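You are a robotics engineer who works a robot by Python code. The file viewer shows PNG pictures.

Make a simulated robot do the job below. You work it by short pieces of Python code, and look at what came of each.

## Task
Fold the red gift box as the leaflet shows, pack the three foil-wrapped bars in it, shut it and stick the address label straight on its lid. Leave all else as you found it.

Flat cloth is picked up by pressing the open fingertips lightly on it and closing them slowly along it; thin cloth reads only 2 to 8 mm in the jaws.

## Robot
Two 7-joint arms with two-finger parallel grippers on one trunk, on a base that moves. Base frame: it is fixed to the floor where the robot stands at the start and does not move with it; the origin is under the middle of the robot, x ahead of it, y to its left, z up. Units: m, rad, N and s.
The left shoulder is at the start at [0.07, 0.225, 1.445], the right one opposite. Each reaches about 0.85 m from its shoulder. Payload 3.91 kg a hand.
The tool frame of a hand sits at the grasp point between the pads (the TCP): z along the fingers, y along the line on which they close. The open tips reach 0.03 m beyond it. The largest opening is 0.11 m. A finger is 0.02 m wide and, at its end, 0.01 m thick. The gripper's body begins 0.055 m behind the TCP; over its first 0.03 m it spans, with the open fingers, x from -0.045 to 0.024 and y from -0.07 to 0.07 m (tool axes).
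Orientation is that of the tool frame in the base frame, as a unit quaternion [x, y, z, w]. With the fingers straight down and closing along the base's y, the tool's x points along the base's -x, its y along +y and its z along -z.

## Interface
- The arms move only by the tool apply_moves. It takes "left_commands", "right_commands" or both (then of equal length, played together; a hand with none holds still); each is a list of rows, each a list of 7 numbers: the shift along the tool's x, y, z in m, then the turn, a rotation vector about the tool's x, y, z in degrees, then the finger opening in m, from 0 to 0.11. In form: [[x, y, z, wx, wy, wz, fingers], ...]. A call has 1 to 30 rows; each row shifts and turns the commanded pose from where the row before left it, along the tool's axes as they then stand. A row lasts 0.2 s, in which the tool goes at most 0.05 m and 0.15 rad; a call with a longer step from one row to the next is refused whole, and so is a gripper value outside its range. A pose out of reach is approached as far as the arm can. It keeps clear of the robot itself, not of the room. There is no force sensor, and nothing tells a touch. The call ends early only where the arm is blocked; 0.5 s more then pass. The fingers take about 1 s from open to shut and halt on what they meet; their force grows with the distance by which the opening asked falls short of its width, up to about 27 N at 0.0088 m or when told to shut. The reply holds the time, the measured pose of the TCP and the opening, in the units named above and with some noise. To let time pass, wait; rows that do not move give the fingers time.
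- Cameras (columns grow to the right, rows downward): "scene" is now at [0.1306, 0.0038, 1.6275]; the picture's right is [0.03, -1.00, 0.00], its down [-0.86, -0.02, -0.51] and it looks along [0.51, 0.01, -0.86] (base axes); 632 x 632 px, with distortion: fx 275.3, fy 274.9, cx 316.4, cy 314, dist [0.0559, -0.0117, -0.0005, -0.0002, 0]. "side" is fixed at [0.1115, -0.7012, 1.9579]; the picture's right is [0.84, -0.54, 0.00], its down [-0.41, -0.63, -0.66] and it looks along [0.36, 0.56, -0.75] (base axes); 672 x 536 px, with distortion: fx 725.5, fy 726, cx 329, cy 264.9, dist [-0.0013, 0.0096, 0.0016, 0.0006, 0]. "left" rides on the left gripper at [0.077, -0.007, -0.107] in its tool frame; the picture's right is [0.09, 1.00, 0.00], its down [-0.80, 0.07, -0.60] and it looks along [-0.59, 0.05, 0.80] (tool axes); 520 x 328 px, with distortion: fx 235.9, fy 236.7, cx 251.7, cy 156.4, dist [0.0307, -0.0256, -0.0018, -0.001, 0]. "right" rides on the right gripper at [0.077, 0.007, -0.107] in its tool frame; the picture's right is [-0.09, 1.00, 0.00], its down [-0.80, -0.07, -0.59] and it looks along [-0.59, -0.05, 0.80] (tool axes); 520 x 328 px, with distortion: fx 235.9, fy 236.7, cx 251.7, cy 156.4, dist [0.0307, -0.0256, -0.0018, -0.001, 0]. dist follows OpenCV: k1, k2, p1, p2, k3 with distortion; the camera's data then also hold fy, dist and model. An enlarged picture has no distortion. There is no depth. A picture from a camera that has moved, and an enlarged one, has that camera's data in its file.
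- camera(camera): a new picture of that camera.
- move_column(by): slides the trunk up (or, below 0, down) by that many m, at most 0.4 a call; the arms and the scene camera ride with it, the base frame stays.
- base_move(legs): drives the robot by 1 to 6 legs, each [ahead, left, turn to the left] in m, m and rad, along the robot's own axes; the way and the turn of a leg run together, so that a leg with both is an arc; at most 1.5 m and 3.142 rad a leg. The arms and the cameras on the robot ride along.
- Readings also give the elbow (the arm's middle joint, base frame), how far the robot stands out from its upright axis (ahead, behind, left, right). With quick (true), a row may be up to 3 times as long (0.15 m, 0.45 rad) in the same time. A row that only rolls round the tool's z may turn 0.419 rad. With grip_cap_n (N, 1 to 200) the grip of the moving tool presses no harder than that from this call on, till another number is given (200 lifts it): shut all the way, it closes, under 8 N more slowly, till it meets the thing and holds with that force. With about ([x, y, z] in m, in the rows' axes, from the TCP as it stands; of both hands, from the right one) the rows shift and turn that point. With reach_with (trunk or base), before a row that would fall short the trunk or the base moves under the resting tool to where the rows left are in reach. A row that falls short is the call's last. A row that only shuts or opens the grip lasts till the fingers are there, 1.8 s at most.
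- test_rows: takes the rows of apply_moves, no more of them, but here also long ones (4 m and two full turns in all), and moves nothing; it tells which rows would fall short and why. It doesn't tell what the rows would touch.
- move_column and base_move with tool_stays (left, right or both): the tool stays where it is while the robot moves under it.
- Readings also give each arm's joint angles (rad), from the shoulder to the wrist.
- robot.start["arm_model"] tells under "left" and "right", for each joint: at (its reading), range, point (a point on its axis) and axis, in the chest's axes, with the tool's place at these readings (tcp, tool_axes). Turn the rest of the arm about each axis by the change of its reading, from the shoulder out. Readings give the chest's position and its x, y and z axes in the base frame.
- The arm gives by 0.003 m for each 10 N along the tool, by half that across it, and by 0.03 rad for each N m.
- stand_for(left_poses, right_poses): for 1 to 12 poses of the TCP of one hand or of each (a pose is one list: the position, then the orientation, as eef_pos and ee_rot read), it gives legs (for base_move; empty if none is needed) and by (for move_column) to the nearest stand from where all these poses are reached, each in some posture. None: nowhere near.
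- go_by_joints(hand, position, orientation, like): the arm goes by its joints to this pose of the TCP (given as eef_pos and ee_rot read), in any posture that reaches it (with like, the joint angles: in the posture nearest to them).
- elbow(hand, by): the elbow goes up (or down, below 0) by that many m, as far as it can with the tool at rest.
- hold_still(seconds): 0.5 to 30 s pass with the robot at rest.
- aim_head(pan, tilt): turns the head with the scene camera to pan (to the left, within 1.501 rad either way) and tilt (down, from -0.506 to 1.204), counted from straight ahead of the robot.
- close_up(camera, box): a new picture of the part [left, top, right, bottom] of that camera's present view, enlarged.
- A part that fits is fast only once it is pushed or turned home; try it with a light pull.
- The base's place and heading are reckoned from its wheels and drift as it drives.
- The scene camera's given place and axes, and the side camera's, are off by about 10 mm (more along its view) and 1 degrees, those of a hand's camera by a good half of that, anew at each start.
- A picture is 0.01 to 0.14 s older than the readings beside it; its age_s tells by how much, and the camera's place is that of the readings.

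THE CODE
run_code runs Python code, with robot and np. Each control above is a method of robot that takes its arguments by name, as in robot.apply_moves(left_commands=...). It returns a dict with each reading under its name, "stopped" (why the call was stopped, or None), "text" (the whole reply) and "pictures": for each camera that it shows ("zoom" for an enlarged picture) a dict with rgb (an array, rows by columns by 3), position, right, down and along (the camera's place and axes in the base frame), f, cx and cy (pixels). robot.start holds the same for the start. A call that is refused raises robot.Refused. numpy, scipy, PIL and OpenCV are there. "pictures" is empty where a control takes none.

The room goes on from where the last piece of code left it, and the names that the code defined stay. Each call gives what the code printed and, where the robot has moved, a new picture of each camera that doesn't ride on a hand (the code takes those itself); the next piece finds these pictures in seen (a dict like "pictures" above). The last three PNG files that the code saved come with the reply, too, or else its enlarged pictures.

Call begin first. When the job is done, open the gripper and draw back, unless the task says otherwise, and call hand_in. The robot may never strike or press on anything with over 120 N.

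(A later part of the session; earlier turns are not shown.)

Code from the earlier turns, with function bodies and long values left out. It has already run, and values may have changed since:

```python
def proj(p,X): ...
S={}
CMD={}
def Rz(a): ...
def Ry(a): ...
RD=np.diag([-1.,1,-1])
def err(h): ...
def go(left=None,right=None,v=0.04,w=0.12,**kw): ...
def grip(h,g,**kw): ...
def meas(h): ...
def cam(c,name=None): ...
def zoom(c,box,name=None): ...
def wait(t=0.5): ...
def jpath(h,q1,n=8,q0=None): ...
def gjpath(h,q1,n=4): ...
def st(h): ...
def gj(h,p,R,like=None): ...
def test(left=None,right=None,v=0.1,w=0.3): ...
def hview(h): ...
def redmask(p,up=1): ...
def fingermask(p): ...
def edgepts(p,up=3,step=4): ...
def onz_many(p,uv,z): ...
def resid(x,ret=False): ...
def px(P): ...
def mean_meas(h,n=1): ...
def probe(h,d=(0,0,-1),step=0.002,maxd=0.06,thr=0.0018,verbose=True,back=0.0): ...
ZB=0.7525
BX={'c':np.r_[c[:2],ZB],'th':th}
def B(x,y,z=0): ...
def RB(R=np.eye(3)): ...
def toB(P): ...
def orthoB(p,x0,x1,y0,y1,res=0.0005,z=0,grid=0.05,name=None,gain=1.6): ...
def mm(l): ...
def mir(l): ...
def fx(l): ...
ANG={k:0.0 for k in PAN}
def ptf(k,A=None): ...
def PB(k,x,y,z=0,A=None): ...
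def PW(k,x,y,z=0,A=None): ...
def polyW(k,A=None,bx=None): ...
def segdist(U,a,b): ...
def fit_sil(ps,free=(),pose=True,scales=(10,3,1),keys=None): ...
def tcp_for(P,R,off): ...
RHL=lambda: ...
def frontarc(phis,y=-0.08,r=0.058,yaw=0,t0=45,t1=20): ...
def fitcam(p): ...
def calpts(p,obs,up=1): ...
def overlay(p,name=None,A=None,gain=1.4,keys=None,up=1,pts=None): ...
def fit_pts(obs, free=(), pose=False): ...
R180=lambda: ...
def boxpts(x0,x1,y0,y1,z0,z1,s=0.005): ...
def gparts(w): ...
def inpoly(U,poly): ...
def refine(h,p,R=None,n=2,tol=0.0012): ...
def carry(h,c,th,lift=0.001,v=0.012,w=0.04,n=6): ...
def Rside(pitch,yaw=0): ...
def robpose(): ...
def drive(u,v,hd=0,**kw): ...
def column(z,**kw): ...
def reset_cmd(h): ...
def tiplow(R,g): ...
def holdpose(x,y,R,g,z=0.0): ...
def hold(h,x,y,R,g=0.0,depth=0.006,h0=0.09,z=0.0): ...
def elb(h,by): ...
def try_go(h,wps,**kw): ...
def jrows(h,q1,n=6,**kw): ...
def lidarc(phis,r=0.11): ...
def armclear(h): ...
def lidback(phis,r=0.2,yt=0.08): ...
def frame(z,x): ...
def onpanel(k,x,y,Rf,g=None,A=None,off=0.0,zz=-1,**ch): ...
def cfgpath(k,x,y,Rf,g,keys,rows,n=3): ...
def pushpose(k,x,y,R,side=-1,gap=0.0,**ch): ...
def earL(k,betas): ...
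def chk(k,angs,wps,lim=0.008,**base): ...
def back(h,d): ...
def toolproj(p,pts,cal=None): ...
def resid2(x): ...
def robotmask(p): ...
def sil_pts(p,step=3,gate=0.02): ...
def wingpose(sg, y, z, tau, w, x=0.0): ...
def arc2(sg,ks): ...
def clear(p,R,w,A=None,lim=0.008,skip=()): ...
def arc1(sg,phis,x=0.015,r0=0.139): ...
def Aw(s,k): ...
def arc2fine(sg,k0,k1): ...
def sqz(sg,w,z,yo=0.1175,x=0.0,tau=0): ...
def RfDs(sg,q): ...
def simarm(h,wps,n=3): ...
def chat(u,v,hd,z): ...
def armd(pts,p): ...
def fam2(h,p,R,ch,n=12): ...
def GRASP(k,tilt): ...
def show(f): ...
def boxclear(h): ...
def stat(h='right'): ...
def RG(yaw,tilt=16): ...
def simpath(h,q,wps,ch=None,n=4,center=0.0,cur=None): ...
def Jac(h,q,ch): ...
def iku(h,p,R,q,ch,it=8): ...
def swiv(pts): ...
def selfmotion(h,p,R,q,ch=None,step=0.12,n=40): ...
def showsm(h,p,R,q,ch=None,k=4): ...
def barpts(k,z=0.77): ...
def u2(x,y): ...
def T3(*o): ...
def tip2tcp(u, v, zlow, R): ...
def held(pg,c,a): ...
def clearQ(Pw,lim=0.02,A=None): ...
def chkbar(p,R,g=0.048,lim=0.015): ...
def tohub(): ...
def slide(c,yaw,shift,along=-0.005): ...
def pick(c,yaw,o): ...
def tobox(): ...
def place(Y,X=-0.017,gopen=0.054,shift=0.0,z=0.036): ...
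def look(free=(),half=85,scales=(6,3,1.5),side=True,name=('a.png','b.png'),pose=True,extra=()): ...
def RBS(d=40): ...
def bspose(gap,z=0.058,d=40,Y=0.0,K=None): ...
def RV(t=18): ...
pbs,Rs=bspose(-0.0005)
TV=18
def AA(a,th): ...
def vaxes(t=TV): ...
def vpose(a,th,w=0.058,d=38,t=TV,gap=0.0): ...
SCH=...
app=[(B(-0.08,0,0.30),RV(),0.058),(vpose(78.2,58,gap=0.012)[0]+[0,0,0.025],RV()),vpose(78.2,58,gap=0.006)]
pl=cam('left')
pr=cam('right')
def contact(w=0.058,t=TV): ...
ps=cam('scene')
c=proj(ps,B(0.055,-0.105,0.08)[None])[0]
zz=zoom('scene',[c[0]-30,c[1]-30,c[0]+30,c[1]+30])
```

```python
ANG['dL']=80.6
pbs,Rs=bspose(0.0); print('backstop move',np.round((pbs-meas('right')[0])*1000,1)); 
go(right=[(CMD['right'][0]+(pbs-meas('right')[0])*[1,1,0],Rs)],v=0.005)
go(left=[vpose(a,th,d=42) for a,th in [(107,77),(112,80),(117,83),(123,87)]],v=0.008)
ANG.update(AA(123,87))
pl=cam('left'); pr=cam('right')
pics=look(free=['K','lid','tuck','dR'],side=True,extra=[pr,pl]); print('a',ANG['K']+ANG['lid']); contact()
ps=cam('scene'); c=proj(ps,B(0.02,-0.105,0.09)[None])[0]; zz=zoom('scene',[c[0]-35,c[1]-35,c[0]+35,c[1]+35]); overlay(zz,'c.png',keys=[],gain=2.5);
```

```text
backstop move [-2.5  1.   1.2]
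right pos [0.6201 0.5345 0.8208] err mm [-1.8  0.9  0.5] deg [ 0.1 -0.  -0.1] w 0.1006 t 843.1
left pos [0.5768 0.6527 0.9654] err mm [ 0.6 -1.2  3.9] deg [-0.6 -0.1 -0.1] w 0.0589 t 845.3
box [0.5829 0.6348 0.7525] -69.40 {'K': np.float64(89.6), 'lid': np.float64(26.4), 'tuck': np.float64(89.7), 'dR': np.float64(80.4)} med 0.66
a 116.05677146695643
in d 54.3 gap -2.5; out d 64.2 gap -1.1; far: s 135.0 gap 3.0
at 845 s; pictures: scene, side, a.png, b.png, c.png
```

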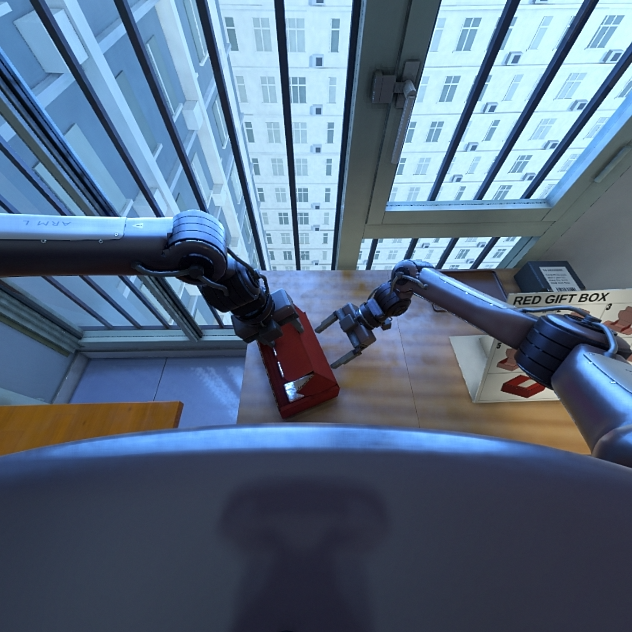

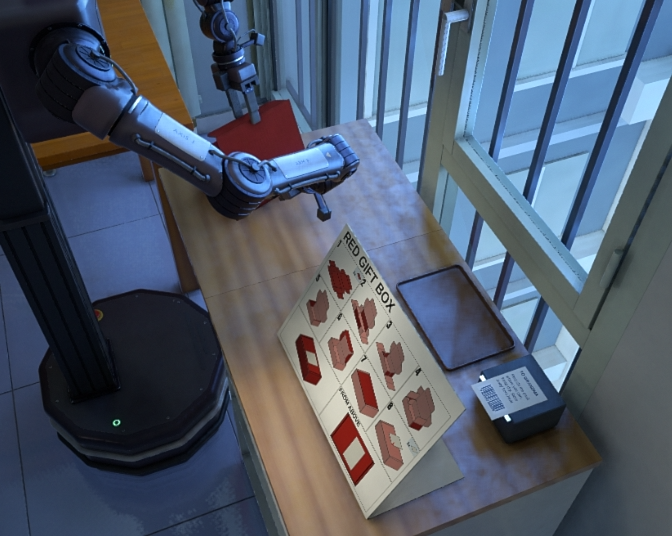

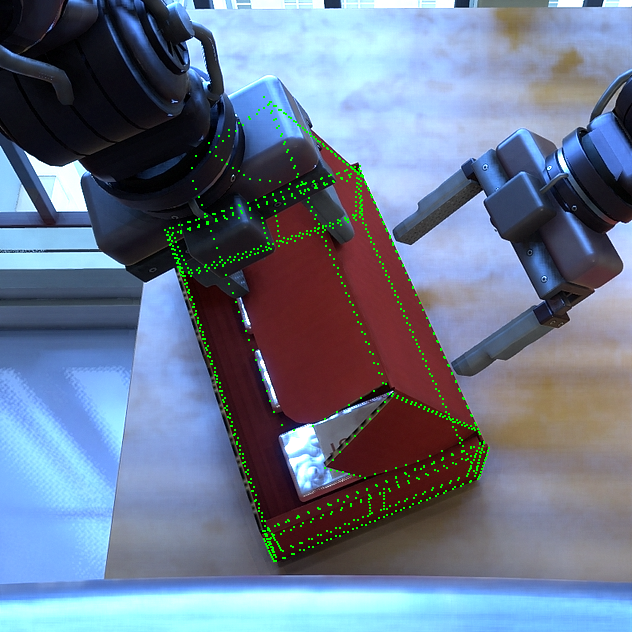

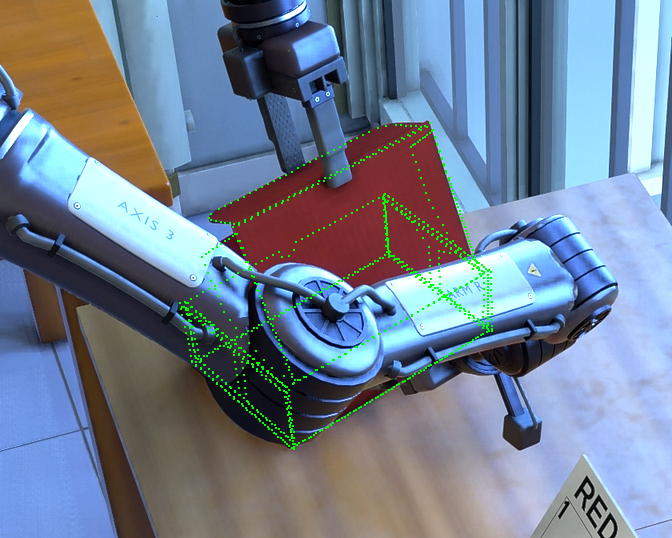

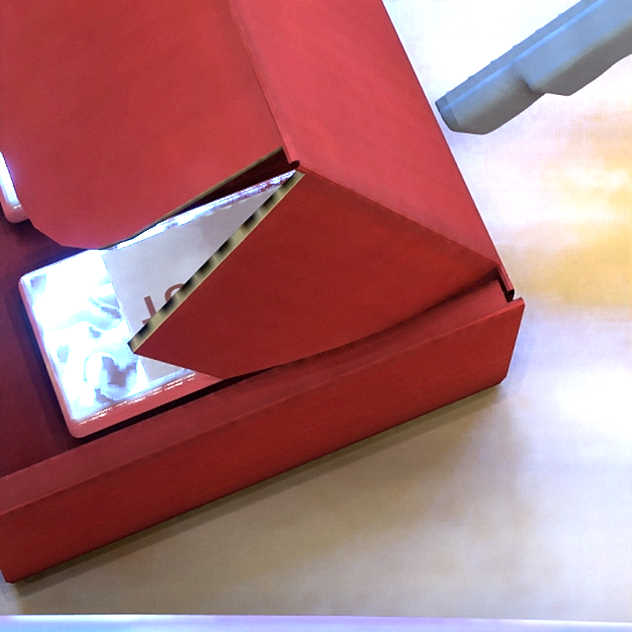

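```python
overlay(pr,'a.png',up=2,gain=2.0,keys=[])
ps=cam('scene'); c=proj(ps,B(0.06,0.105,0.08)[None])[0]; zz=zoom('scene',[c[0]-25,c[1]-25,c[0]+25,c[1]+25]); overlay(zz,'b.png',keys=[],gain=2.5);
overlay(pl,'c.png',up=2,gain=2.0)
print(err('left'),S['left_gripper_width'])
```

```text
(array([ 0.0006, -0.0012,  0.0039]), array([-0.5727, -0.1183, -0.1196])) 0.0589
at 845 s; pictures: a.png, b.png, c.png
```

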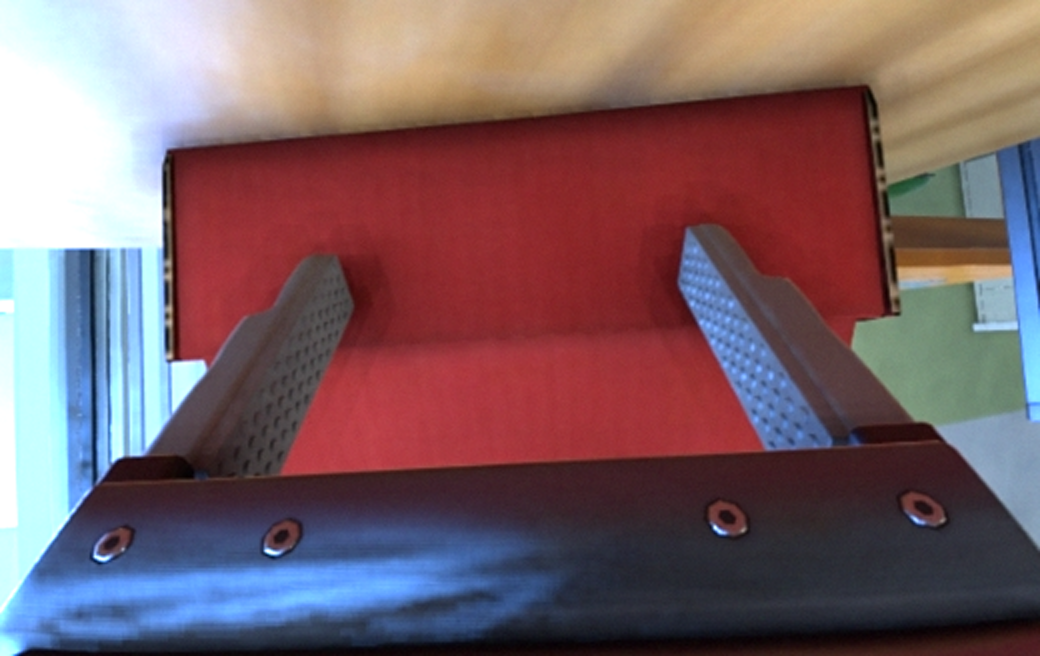

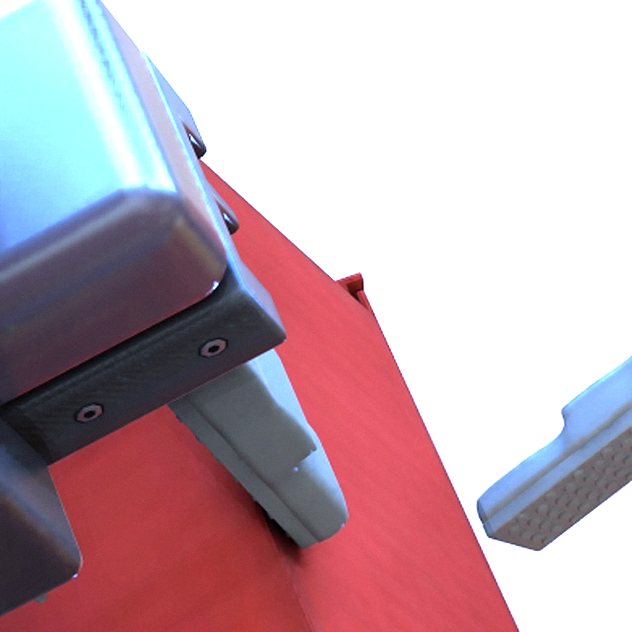

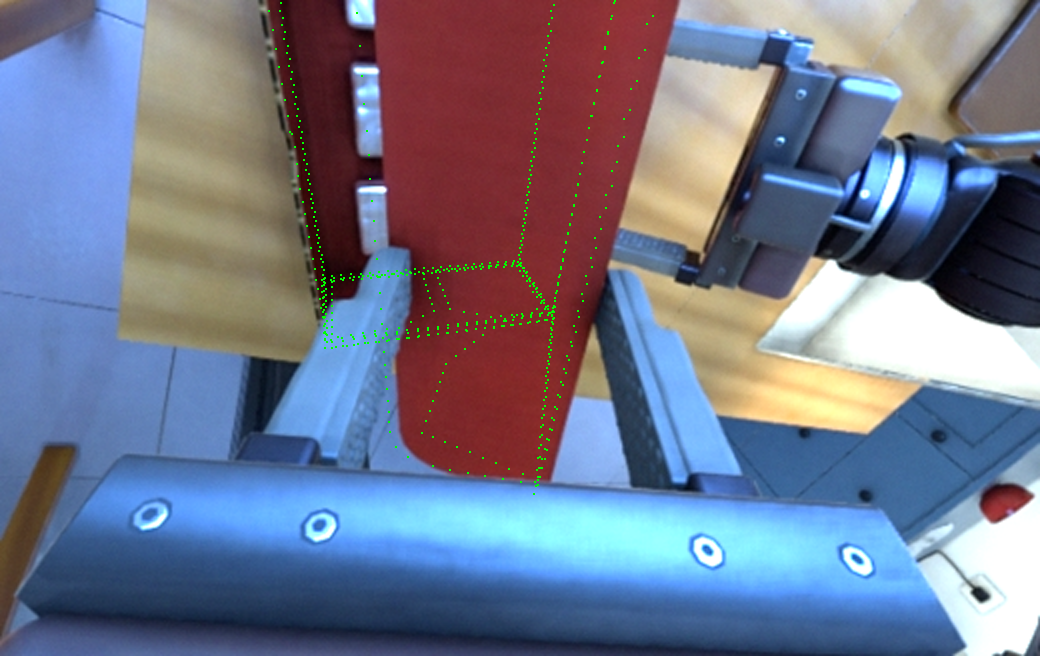

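```python
n=RB(ptf('lid')[0])[:,2]; print(np.round(Rz(-BX['th'])@n,2))
pl0=pl
for i in range(2):
    go(left=[(CMD['left'][0]+0.003*n,None)],v=0.003); wait(0.5); print('   ',np.round(err('left')[0]@n*1000,1),S['left_gripper_width'])
pl=cam('left'); pr=cam('right')
pics=look(free=['K','lid','tuck','dR'],side=True,extra=[pr,pl]); print('a',ANG['K']+ANG['lid']); contact()
overlay(pl,'c.png',up=2,gain=2.0);
```

```text
[-0.9   0.   -0.44]
left pos [0.5764 0.6528 0.9638] err mm [ 1.2 -3.6  3.6] deg [-0.7 -0.2 -0.2] w 0.0592 t 845.6
    -4.7 0.0591
left pos [0.576  0.6542 0.9652] err mm [ 1.7 -4.7  6.3] deg [-0.8 -0.3 -0.1] w 0.0593 t 846.6
    -7.0 0.0592
box [0.5824 0.6359 0.7525] -69.55 {'K': np.float64(89.7), 'lid': np.float64(24.8), 'tuck': np.float64(90.7), 'dR': np.float64(78.8)} med 0.54
a 114.48051637391298
in d 59.2 gap -3.2; out d 69.1 gap -1.9; far: s 134.9 gap -1.3
at 847 s; pictures: scene, side, a.png, b.png, c.png
```

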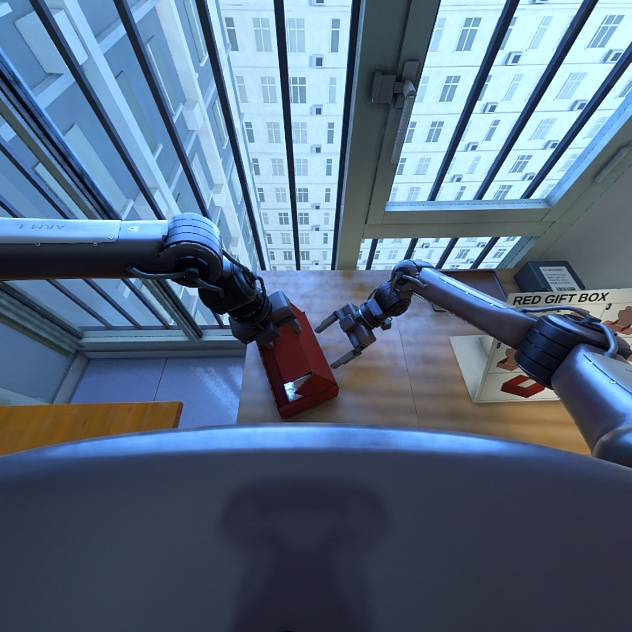

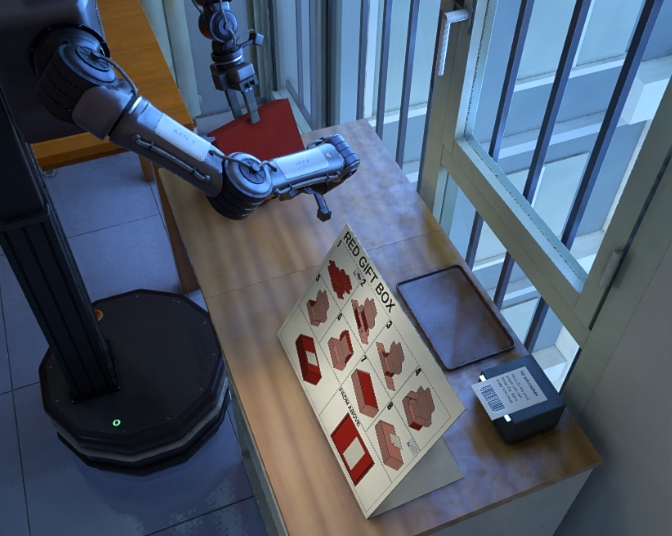

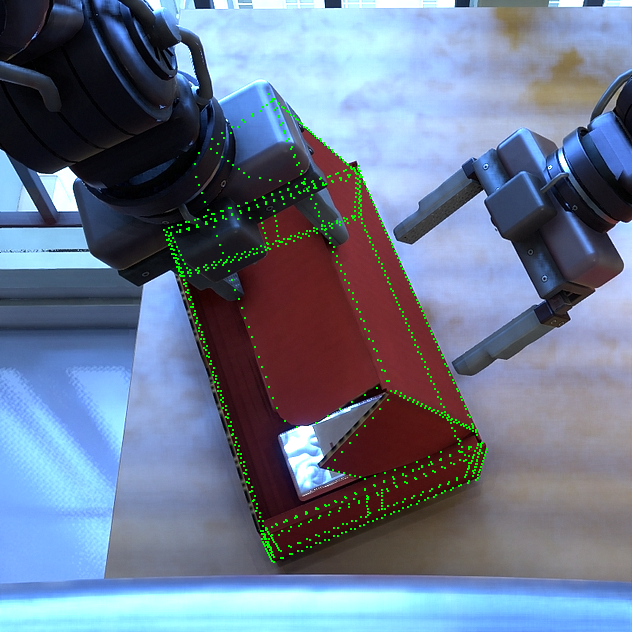

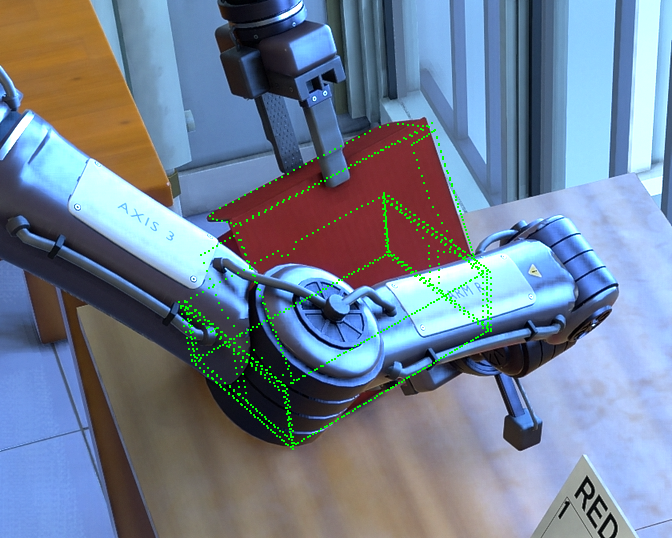

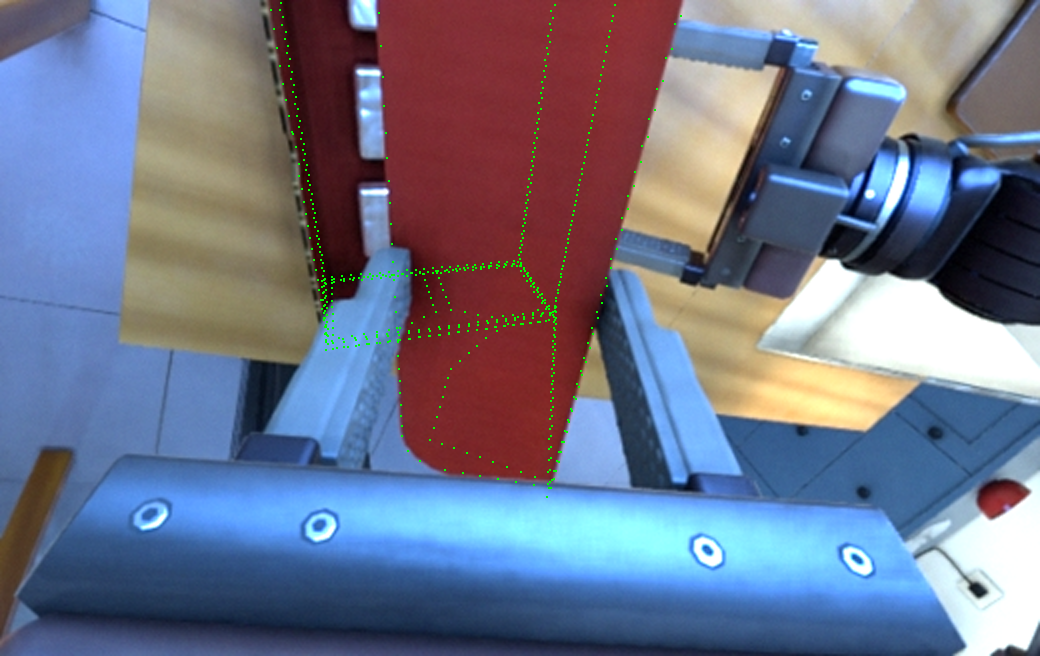

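```python
p,R=meas('left')
go(left=[(p,RV())],v=0.005)
ANG['K']=88.0
go(left=[vpose(a,th,d=46) for a,th in [(112,80),(105,72),(97,66),(90,61)]],v=0.01)
go(left=[(CMD['left'][0]+RB(np.array([0.02,0,0.03])),None)],v=0.015)
go(left=[(B(-0.02,0,0.33),None),(B(-0.12,0.02,0.27),None)],quiet=True)
ANG.update(AA(82,58))
pl=cam('left'); pr=cam('right')
pics=look(free=['K','lid','tuck','dL','dR'],side=True,extra=[pr,pl],scales=(15,6,3,1.5)); print('a',ANG['K']+ANG['lid'])
ps=cam('scene'); c=proj(ps,B(0.06,0.105,0.09)[None])[0]; zz=zoom('scene',[c[0]-25,c[1]-25,c[0]+25,c[1]+25]); overlay(zz,'c.png',keys=[],gain=2.5);
```

```text
left pos [0.5757 0.6546 0.9664] err mm [-0.2  0.2  1.5] deg [ 0.2  0.1 -0.1] w 0.0581 t 848.0
left pos [0.6021 0.5826 1.0372] err mm [ 0.1 -1.   1.1] deg [ 0.2 -0.  -0.2] w 0.0575 t 850.8
left pos [0.6096 0.5648 1.0691] err mm [ 0.7 -0.1  3. ] deg [ 0.1 -0.  -0.2] w 0.0575 t 851.9
box [0.5899 0.6425 0.7525] -69.40 {'K': np.float64(76.7), 'lid': np.float64(13.7), 'tuck': np.float64(40.4), 'dL': np.float64(79.8), 'dR': np.float64(81.6)} med 0.75
a 90.46770437697083
at 854 s; pictures: scene, side, a.png, b.png, c.png
```

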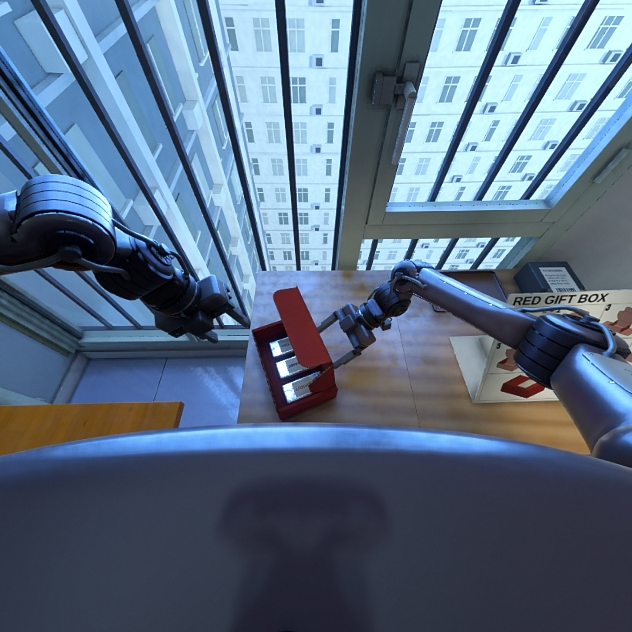

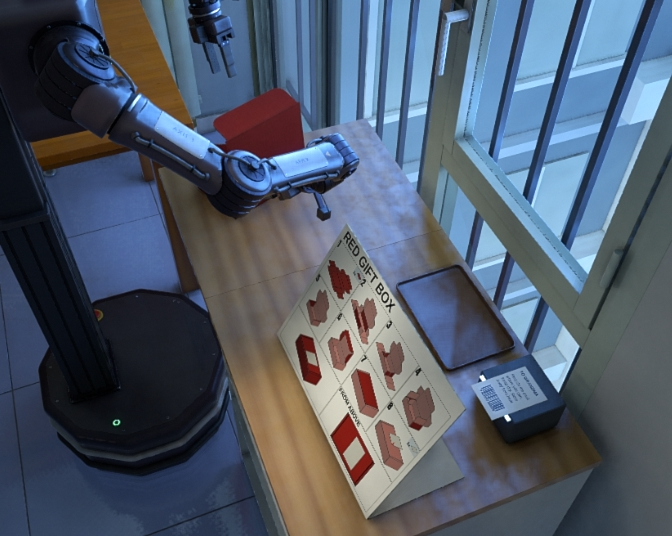

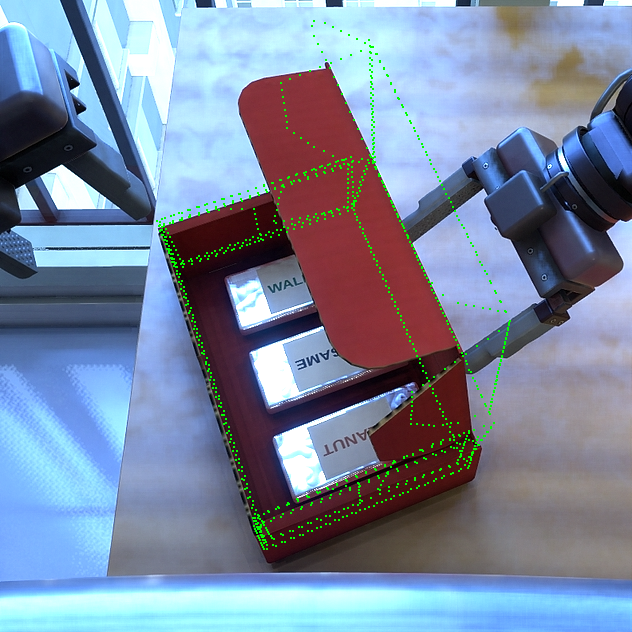

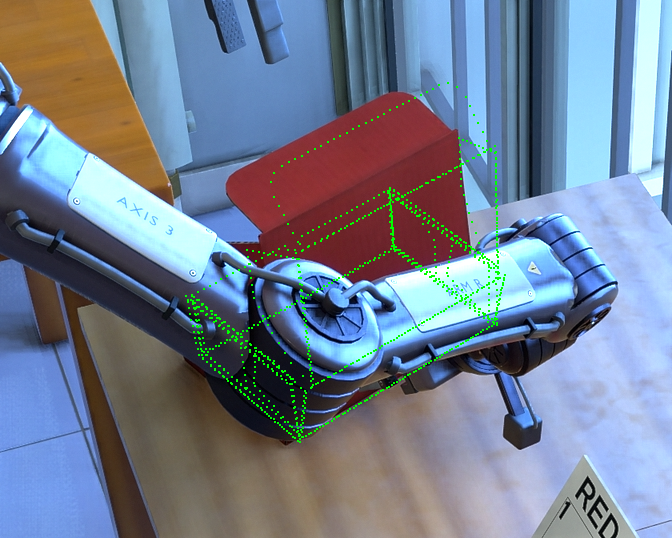

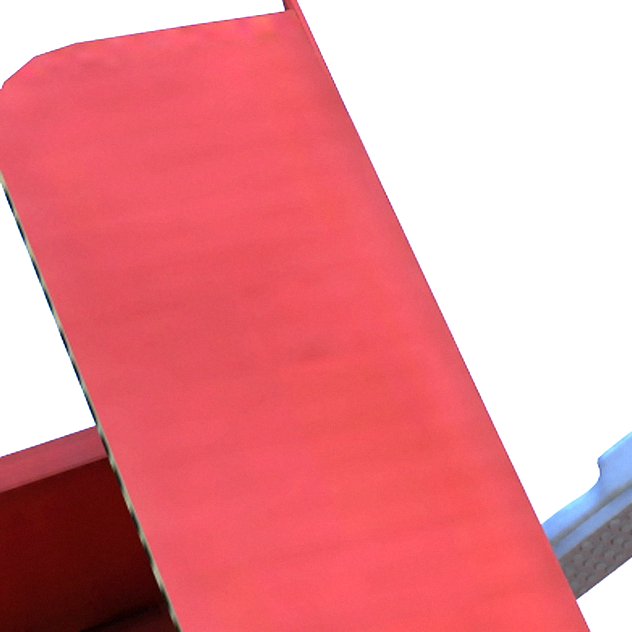

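```python
BX['c']=np.array([0.5826,0.636,ZB]); BX['th']=-69.5; ANG.update(K=89.0,lid=13,tuck=59,dL=80.5,dR=79)
pics=look(free=['K','lid','tuck','dR'],side=True,extra=[pr,pl],scales=(8,4,1.5)); print('a',ANG['K']+ANG['lid'])
overlay(pl,'c.png',up=2,gain=2.0);
```

```text
box [0.5818 0.6396 0.7525] -69.50 {'K': np.float64(91.2), 'lid': np.float64(4.9), 'tuck': np.float64(69.3), 'dR': np.float64(77.3)} med 0.61
a 96.07951114348134
at 854 s; pictures: a.png, b.png, c.png
```

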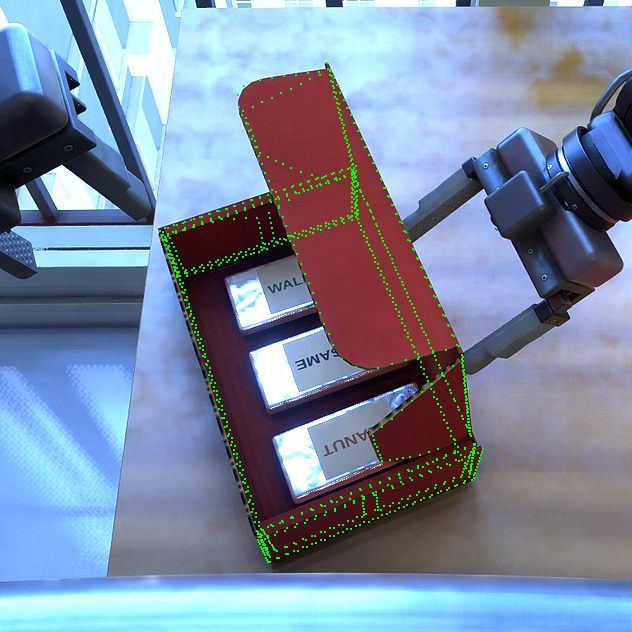

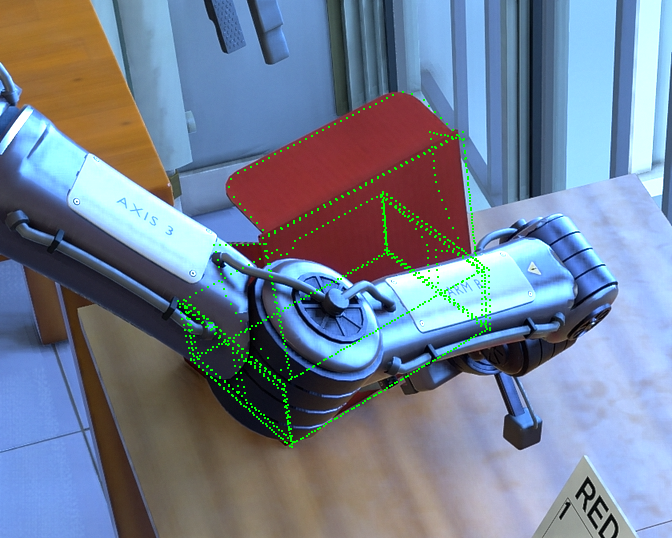

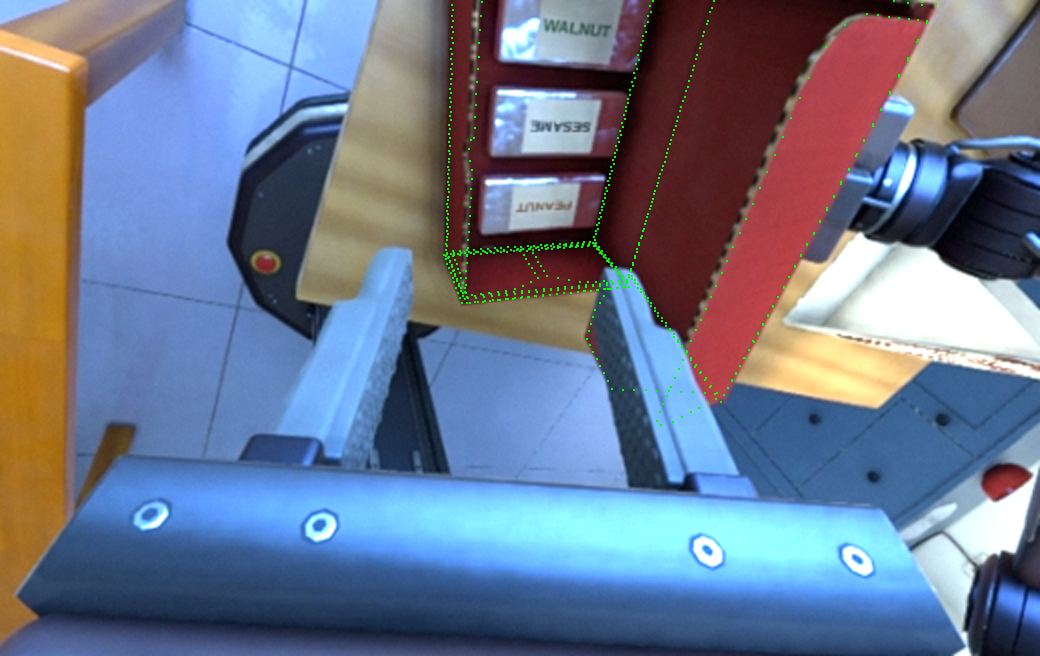

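```python
Rl=RB(Ry(-65)@Rz(180)@RD)
wl=[(B(-0.10,0.05,0.22),RB(Ry(-40)@Rz(-135)@RD),0.09),(B(-0.05,0.10,0.14),Rl)]
for w_ in wl: print(clear(w_[0],w_[1],0.09,lim=0.03))
test(left=wl); go(left=wl); st('left')
pl=cam('left'); overlay(pl,'a.png',up=2,gain=2.0)
c=proj(pl,B(0.05,0.108,0.10)[None])[0]; zL=zoom('left',[c[0]-70,max(0,c[1]-45),c[0]+70,max(0,c[1]-45)+90]); overlay(zL,'b.png',keys=[],gain=2.5,up=2)
go(left=[(B(-0.05,-0.085,0.14),Rl)]); pl2=cam('left')
c=proj(pl2,B(0.05,-0.108,0.10)[None])[0]; zR=zoom('left',[c[0]-70,max(0,c[1]-45),c[0]+70,max(0,c[1]-45)+90]); overlay(zR,'c.png',keys=[],gain=2.5,up=2);
```

```text
{}
{}
every row is in reach
left pos [0.6593 0.7207 0.8931] err mm [ 1.3 -0.8  0.6] deg [0.  0.3 0.1] w 0.0898 t 857.9
left [ 1.18  1.04 -2.02  1.68  0.14  0.39 -2.12] elbow [0.4022 1.0702 1.2178] chest z 1.288
left pos [0.4838 0.6548 0.8955] err mm [-0.9 -1.8  3. ] deg [0.  0.3 0.1] w 0.0898 t 859.9
at 860 s; pictures: scene, side, a.png, b.png, c.png
```

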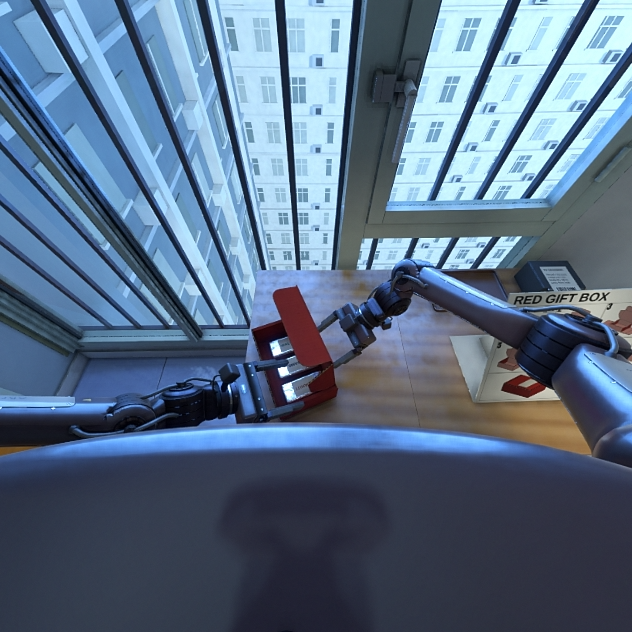

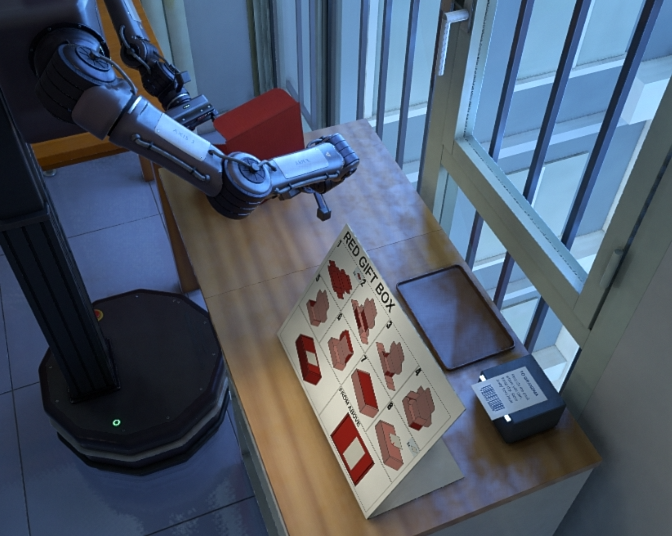

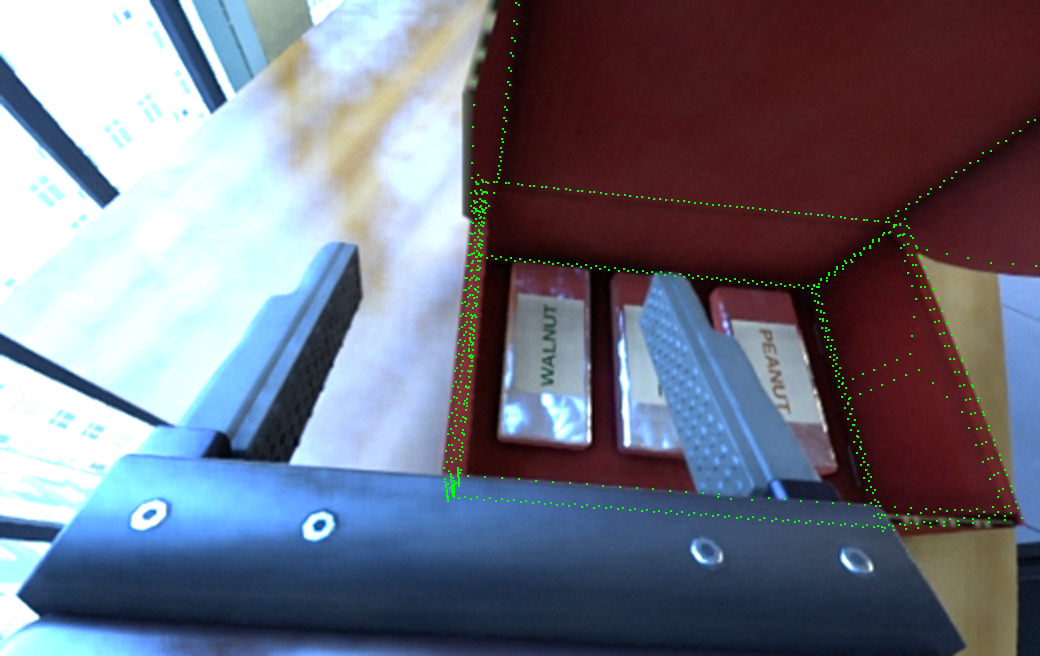

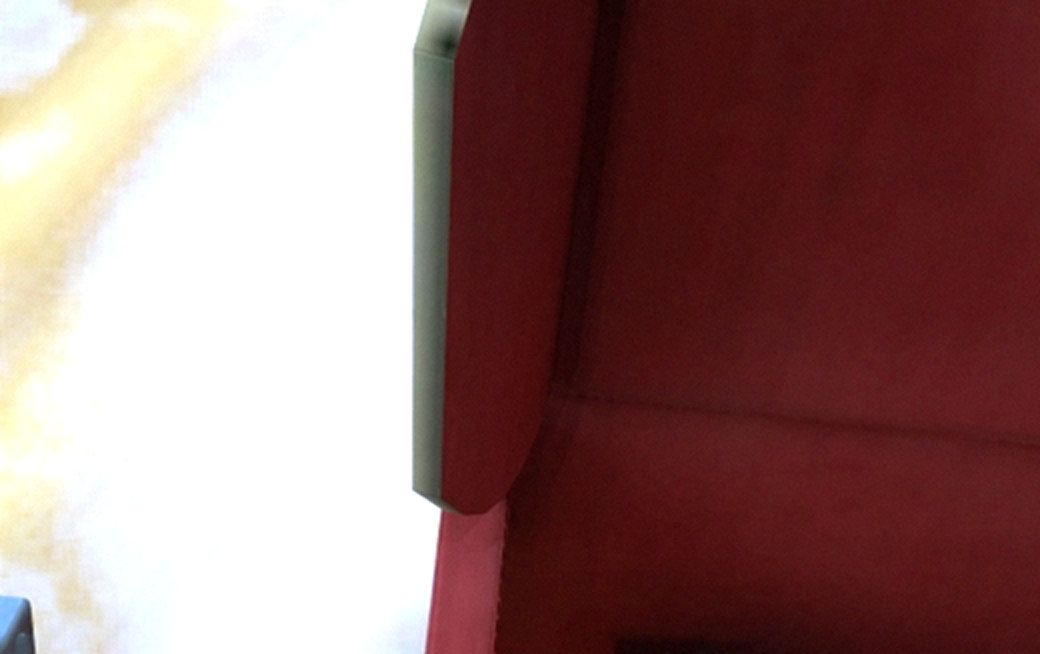

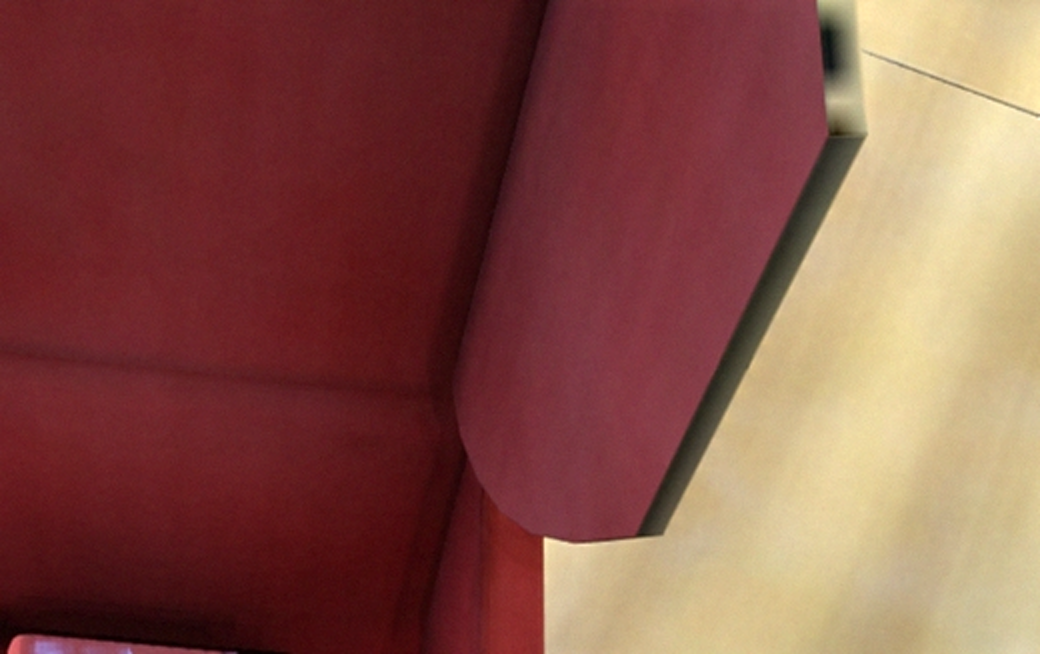

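```python
fit_sil([pl,pl2,pr,pics[0]],free=['K','lid','dL','dR'],scales=(4,2,1))
def flap(k,ang,g=None,off=0.0,tilt=20,d=55):
    s=1 if k=='dL' else -1; t=np.radians(tilt)
    Rf=frame([-np.sin(t),-s*np.cos(t),0],[np.cos(t),-s*np.sin(t),0])
    return onpanel(k,238,s*(105+d),Rf,g,off=off,**{k:ang})
for k in ('dR','dL'):
    a0=ANG[k]
    w_=flap(k,a0,0.03,off=0.05); print(k,clear(w_[0],w_[1],0.03,lim=0.012))
    for a in (a0,100,120,128):
        w_=flap(k,a); A=dict(ANG); A[k]=a; print(k,round(a),{kk:v for kk,v in clear(w_[0],w_[1],0.003,A,lim=0.015).items() if not kk.endswith(k)})
test(left=[(B(-0.07,-0.11,0.17),None,0.03),flap('dR',ANG['dR'],0.03,off=0.05),flap('dR',ANG['dR']),flap('dR',100),flap('dR',125),flap('dR',90),flap('dR',90,off=0.06),flap('dL',ANG['dL'],off=0.06),flap('dL',ANG['dL']),flap('dL',100),flap('dL',125)])
print(np.round(toB(meas('right')[0]+0.03*meas('right')[1][:,2]-0.01*meas('right')[1][:,0])*1000,1))
```

```text
box [0.582  0.6399 0.7525] -69.53 {'K': np.float64(95.8), 'lid': np.float64(-1.9), 'dL': np.float64(83.2), 'dR': np.float64(75.7)} med 0.60
dR {}
dR 76 {}
dR 100 {}
dR 120 {'f-:lid': 14}
dR 128 {'f-:lid': 10}
dL {}
dL 83 {}
dL 100 {}
dL 120 {'f+:lid': 14}
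dL 128 {'f+:lid': 10}
every row is in reach
[81.9  0.3 57.2]
at 860 s; pictures: scene, side
```

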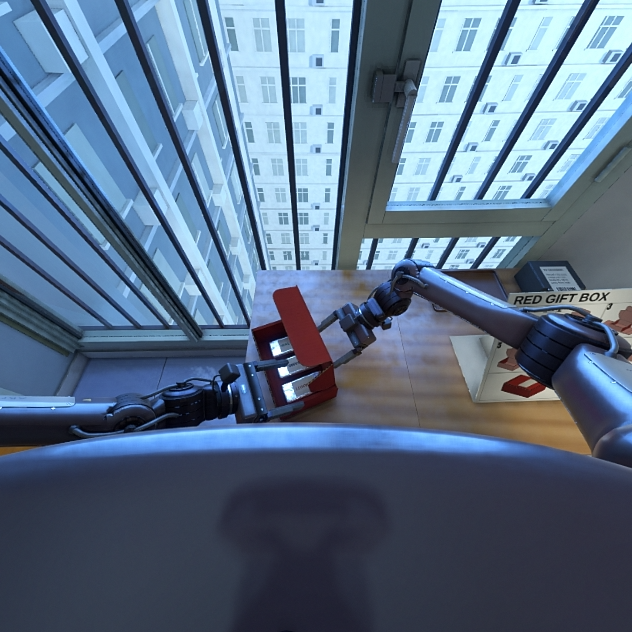

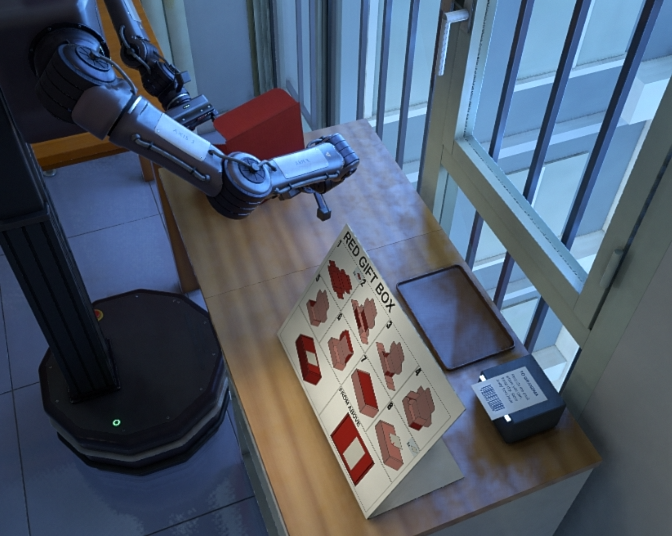

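```python
ANG.update(K=90.5,lid=5.5)
fit_sil([pl,pl2,pr,pics[0],pics[1]],free=['lid','dL','dR'],scales=(4,2,1))
def backstop(gap=0.0):
    pbs,Rs=bspose(gap-0.001); d=(pbs-meas('right')[0])*[1,1,0]; print('backstop move',np.round(d*1000,1))
    go(right=[(CMD['right'][0]+d,Rs)],v=0.005,quiet=True); print(np.round(toB(meas('right')[0]+0.03*meas('right')[1][:,2]-0.01*meas('right')[1][:,0])*1000,1))
backstop()
a0=ANG['dR']
go(left=[(B(-0.07,-0.11,0.17),None,0.03),flap('dR',a0,0.03,off=0.05)],quiet=True)
go(left=[flap('dR',a0)],v=0.015)
pl=cam('left'); overlay(pl,'a.png',up=2,gain=2.0);
```

```text
box [0.5819 0.6399 0.7525] -69.56 {'lid': np.float64(5.8), 'dL': np.float64(82.9), 'dR': np.float64(77.1)} med 0.63
backstop move [-3.   6.9  0. ]
[77.9  0.6 57.8]
left pos [0.4765 0.5888 0.9106] err mm [ 1.  -0.9  1.6] deg [-0.2  0.6  0.1] w 0.0304 t 864.2
at 864 s; pictures: scene, side, a.png
```

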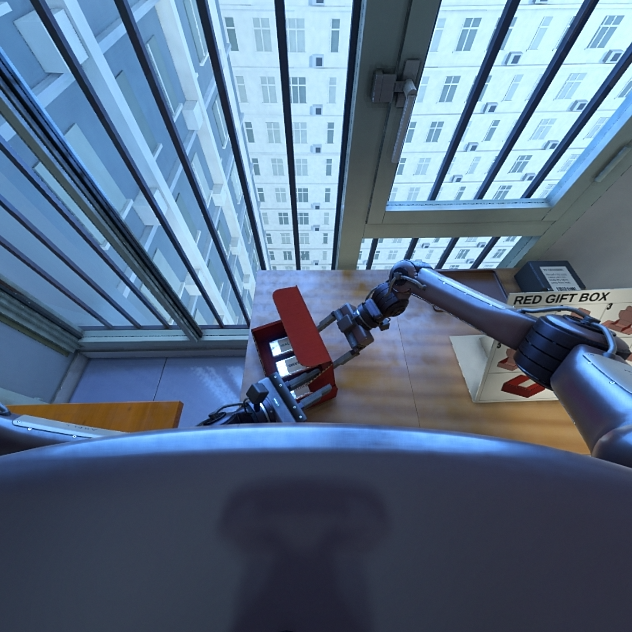

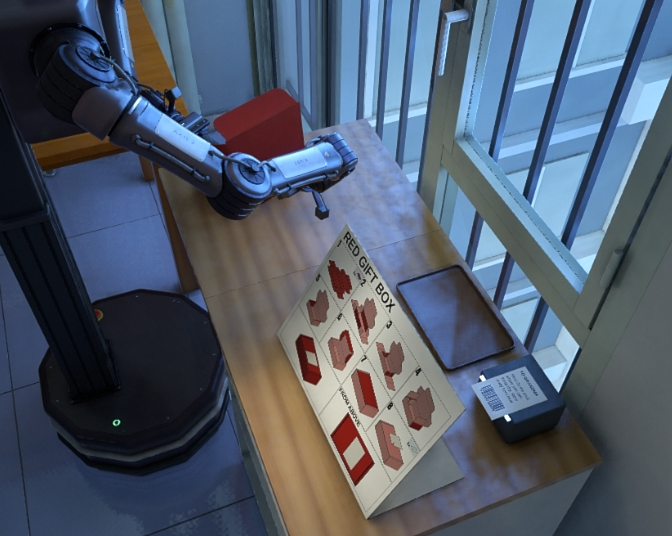

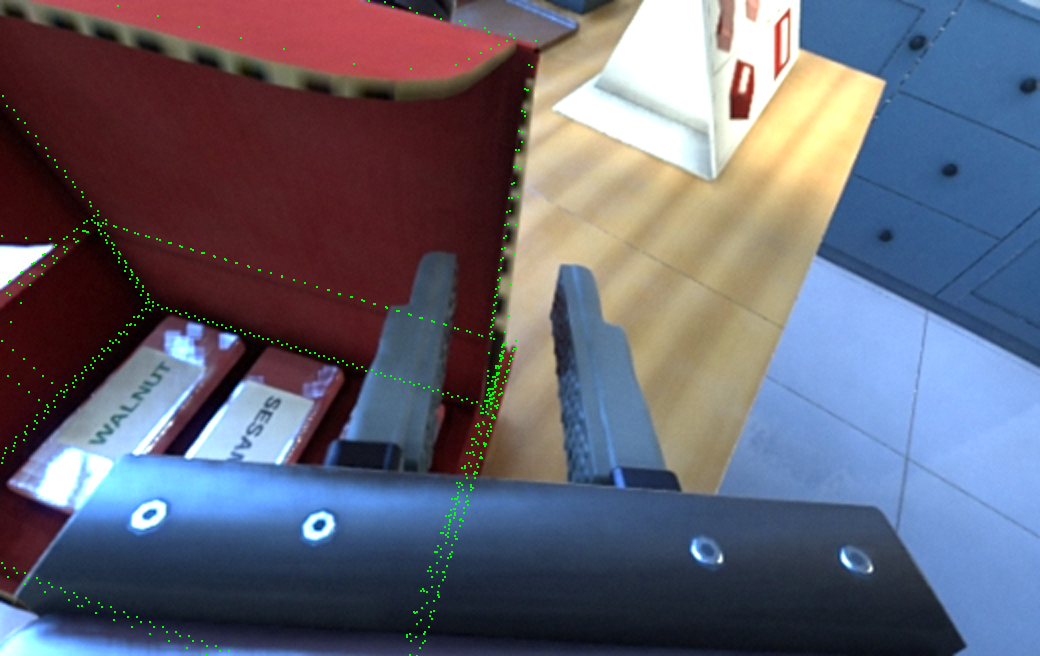

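```python
def overfold(k,a0,a1,dwell,aback=95):
    grip('left',0.0); print('w',S['left_gripper_width'])
    go(left=[flap(k,a) for a in np.linspace(a0,a1,8)[1:]],v=0.02,w=0.07)
    wait(dwell)
    go(left=[flap(k,a) for a in np.linspace(a1,aback,6)[1:]],v=0.02,w=0.09)
    grip('left',0.03); wait(0.5)
    go(left=[flap(k,aback,off=0.06)],v=0.03,quiet=True)
    ANG[k]=aback-4
    p=cam('left'); return p
pl=overfold('dR',a0,124,4)
pics=look(free=['lid','tuck','dR'],side=True,extra=[pl],scales=(6,3,1.5)); overlay(pl,'b.png',up=2,gain=2.0);
```

```text
left pos [0.4758 0.5887 0.9109] err mm [ 0.3 -1.   1.9] deg [-0.2 -0.1  0.2] w 0.0021 t 865.1
w 0.0021
left pos [0.5203 0.5953 0.9117] err mm [ 1.7 -2.   1.8] deg [0.3 0.2 0.1] w 0.002 t 868.4
left pos [0.4912 0.5976 0.9099] err mm [0.1 0.8 1. ] deg [-0.2  0.   0.1] w 0.002 t 874.7
left pos [0.4911 0.5967 0.9094] err mm [ 0.  -0.1  0.5] deg [0.3 0.2 0.3] w 0.0301 t 875.4
box [0.5849 0.6401 0.7525] -70.51 {'lid': np.float64(6.0), 'tuck': np.float64(69.1), 'dR': np.float64(90.1)} med 0.68
at 877 s; pictures: scene, side, a.png, b.png
```

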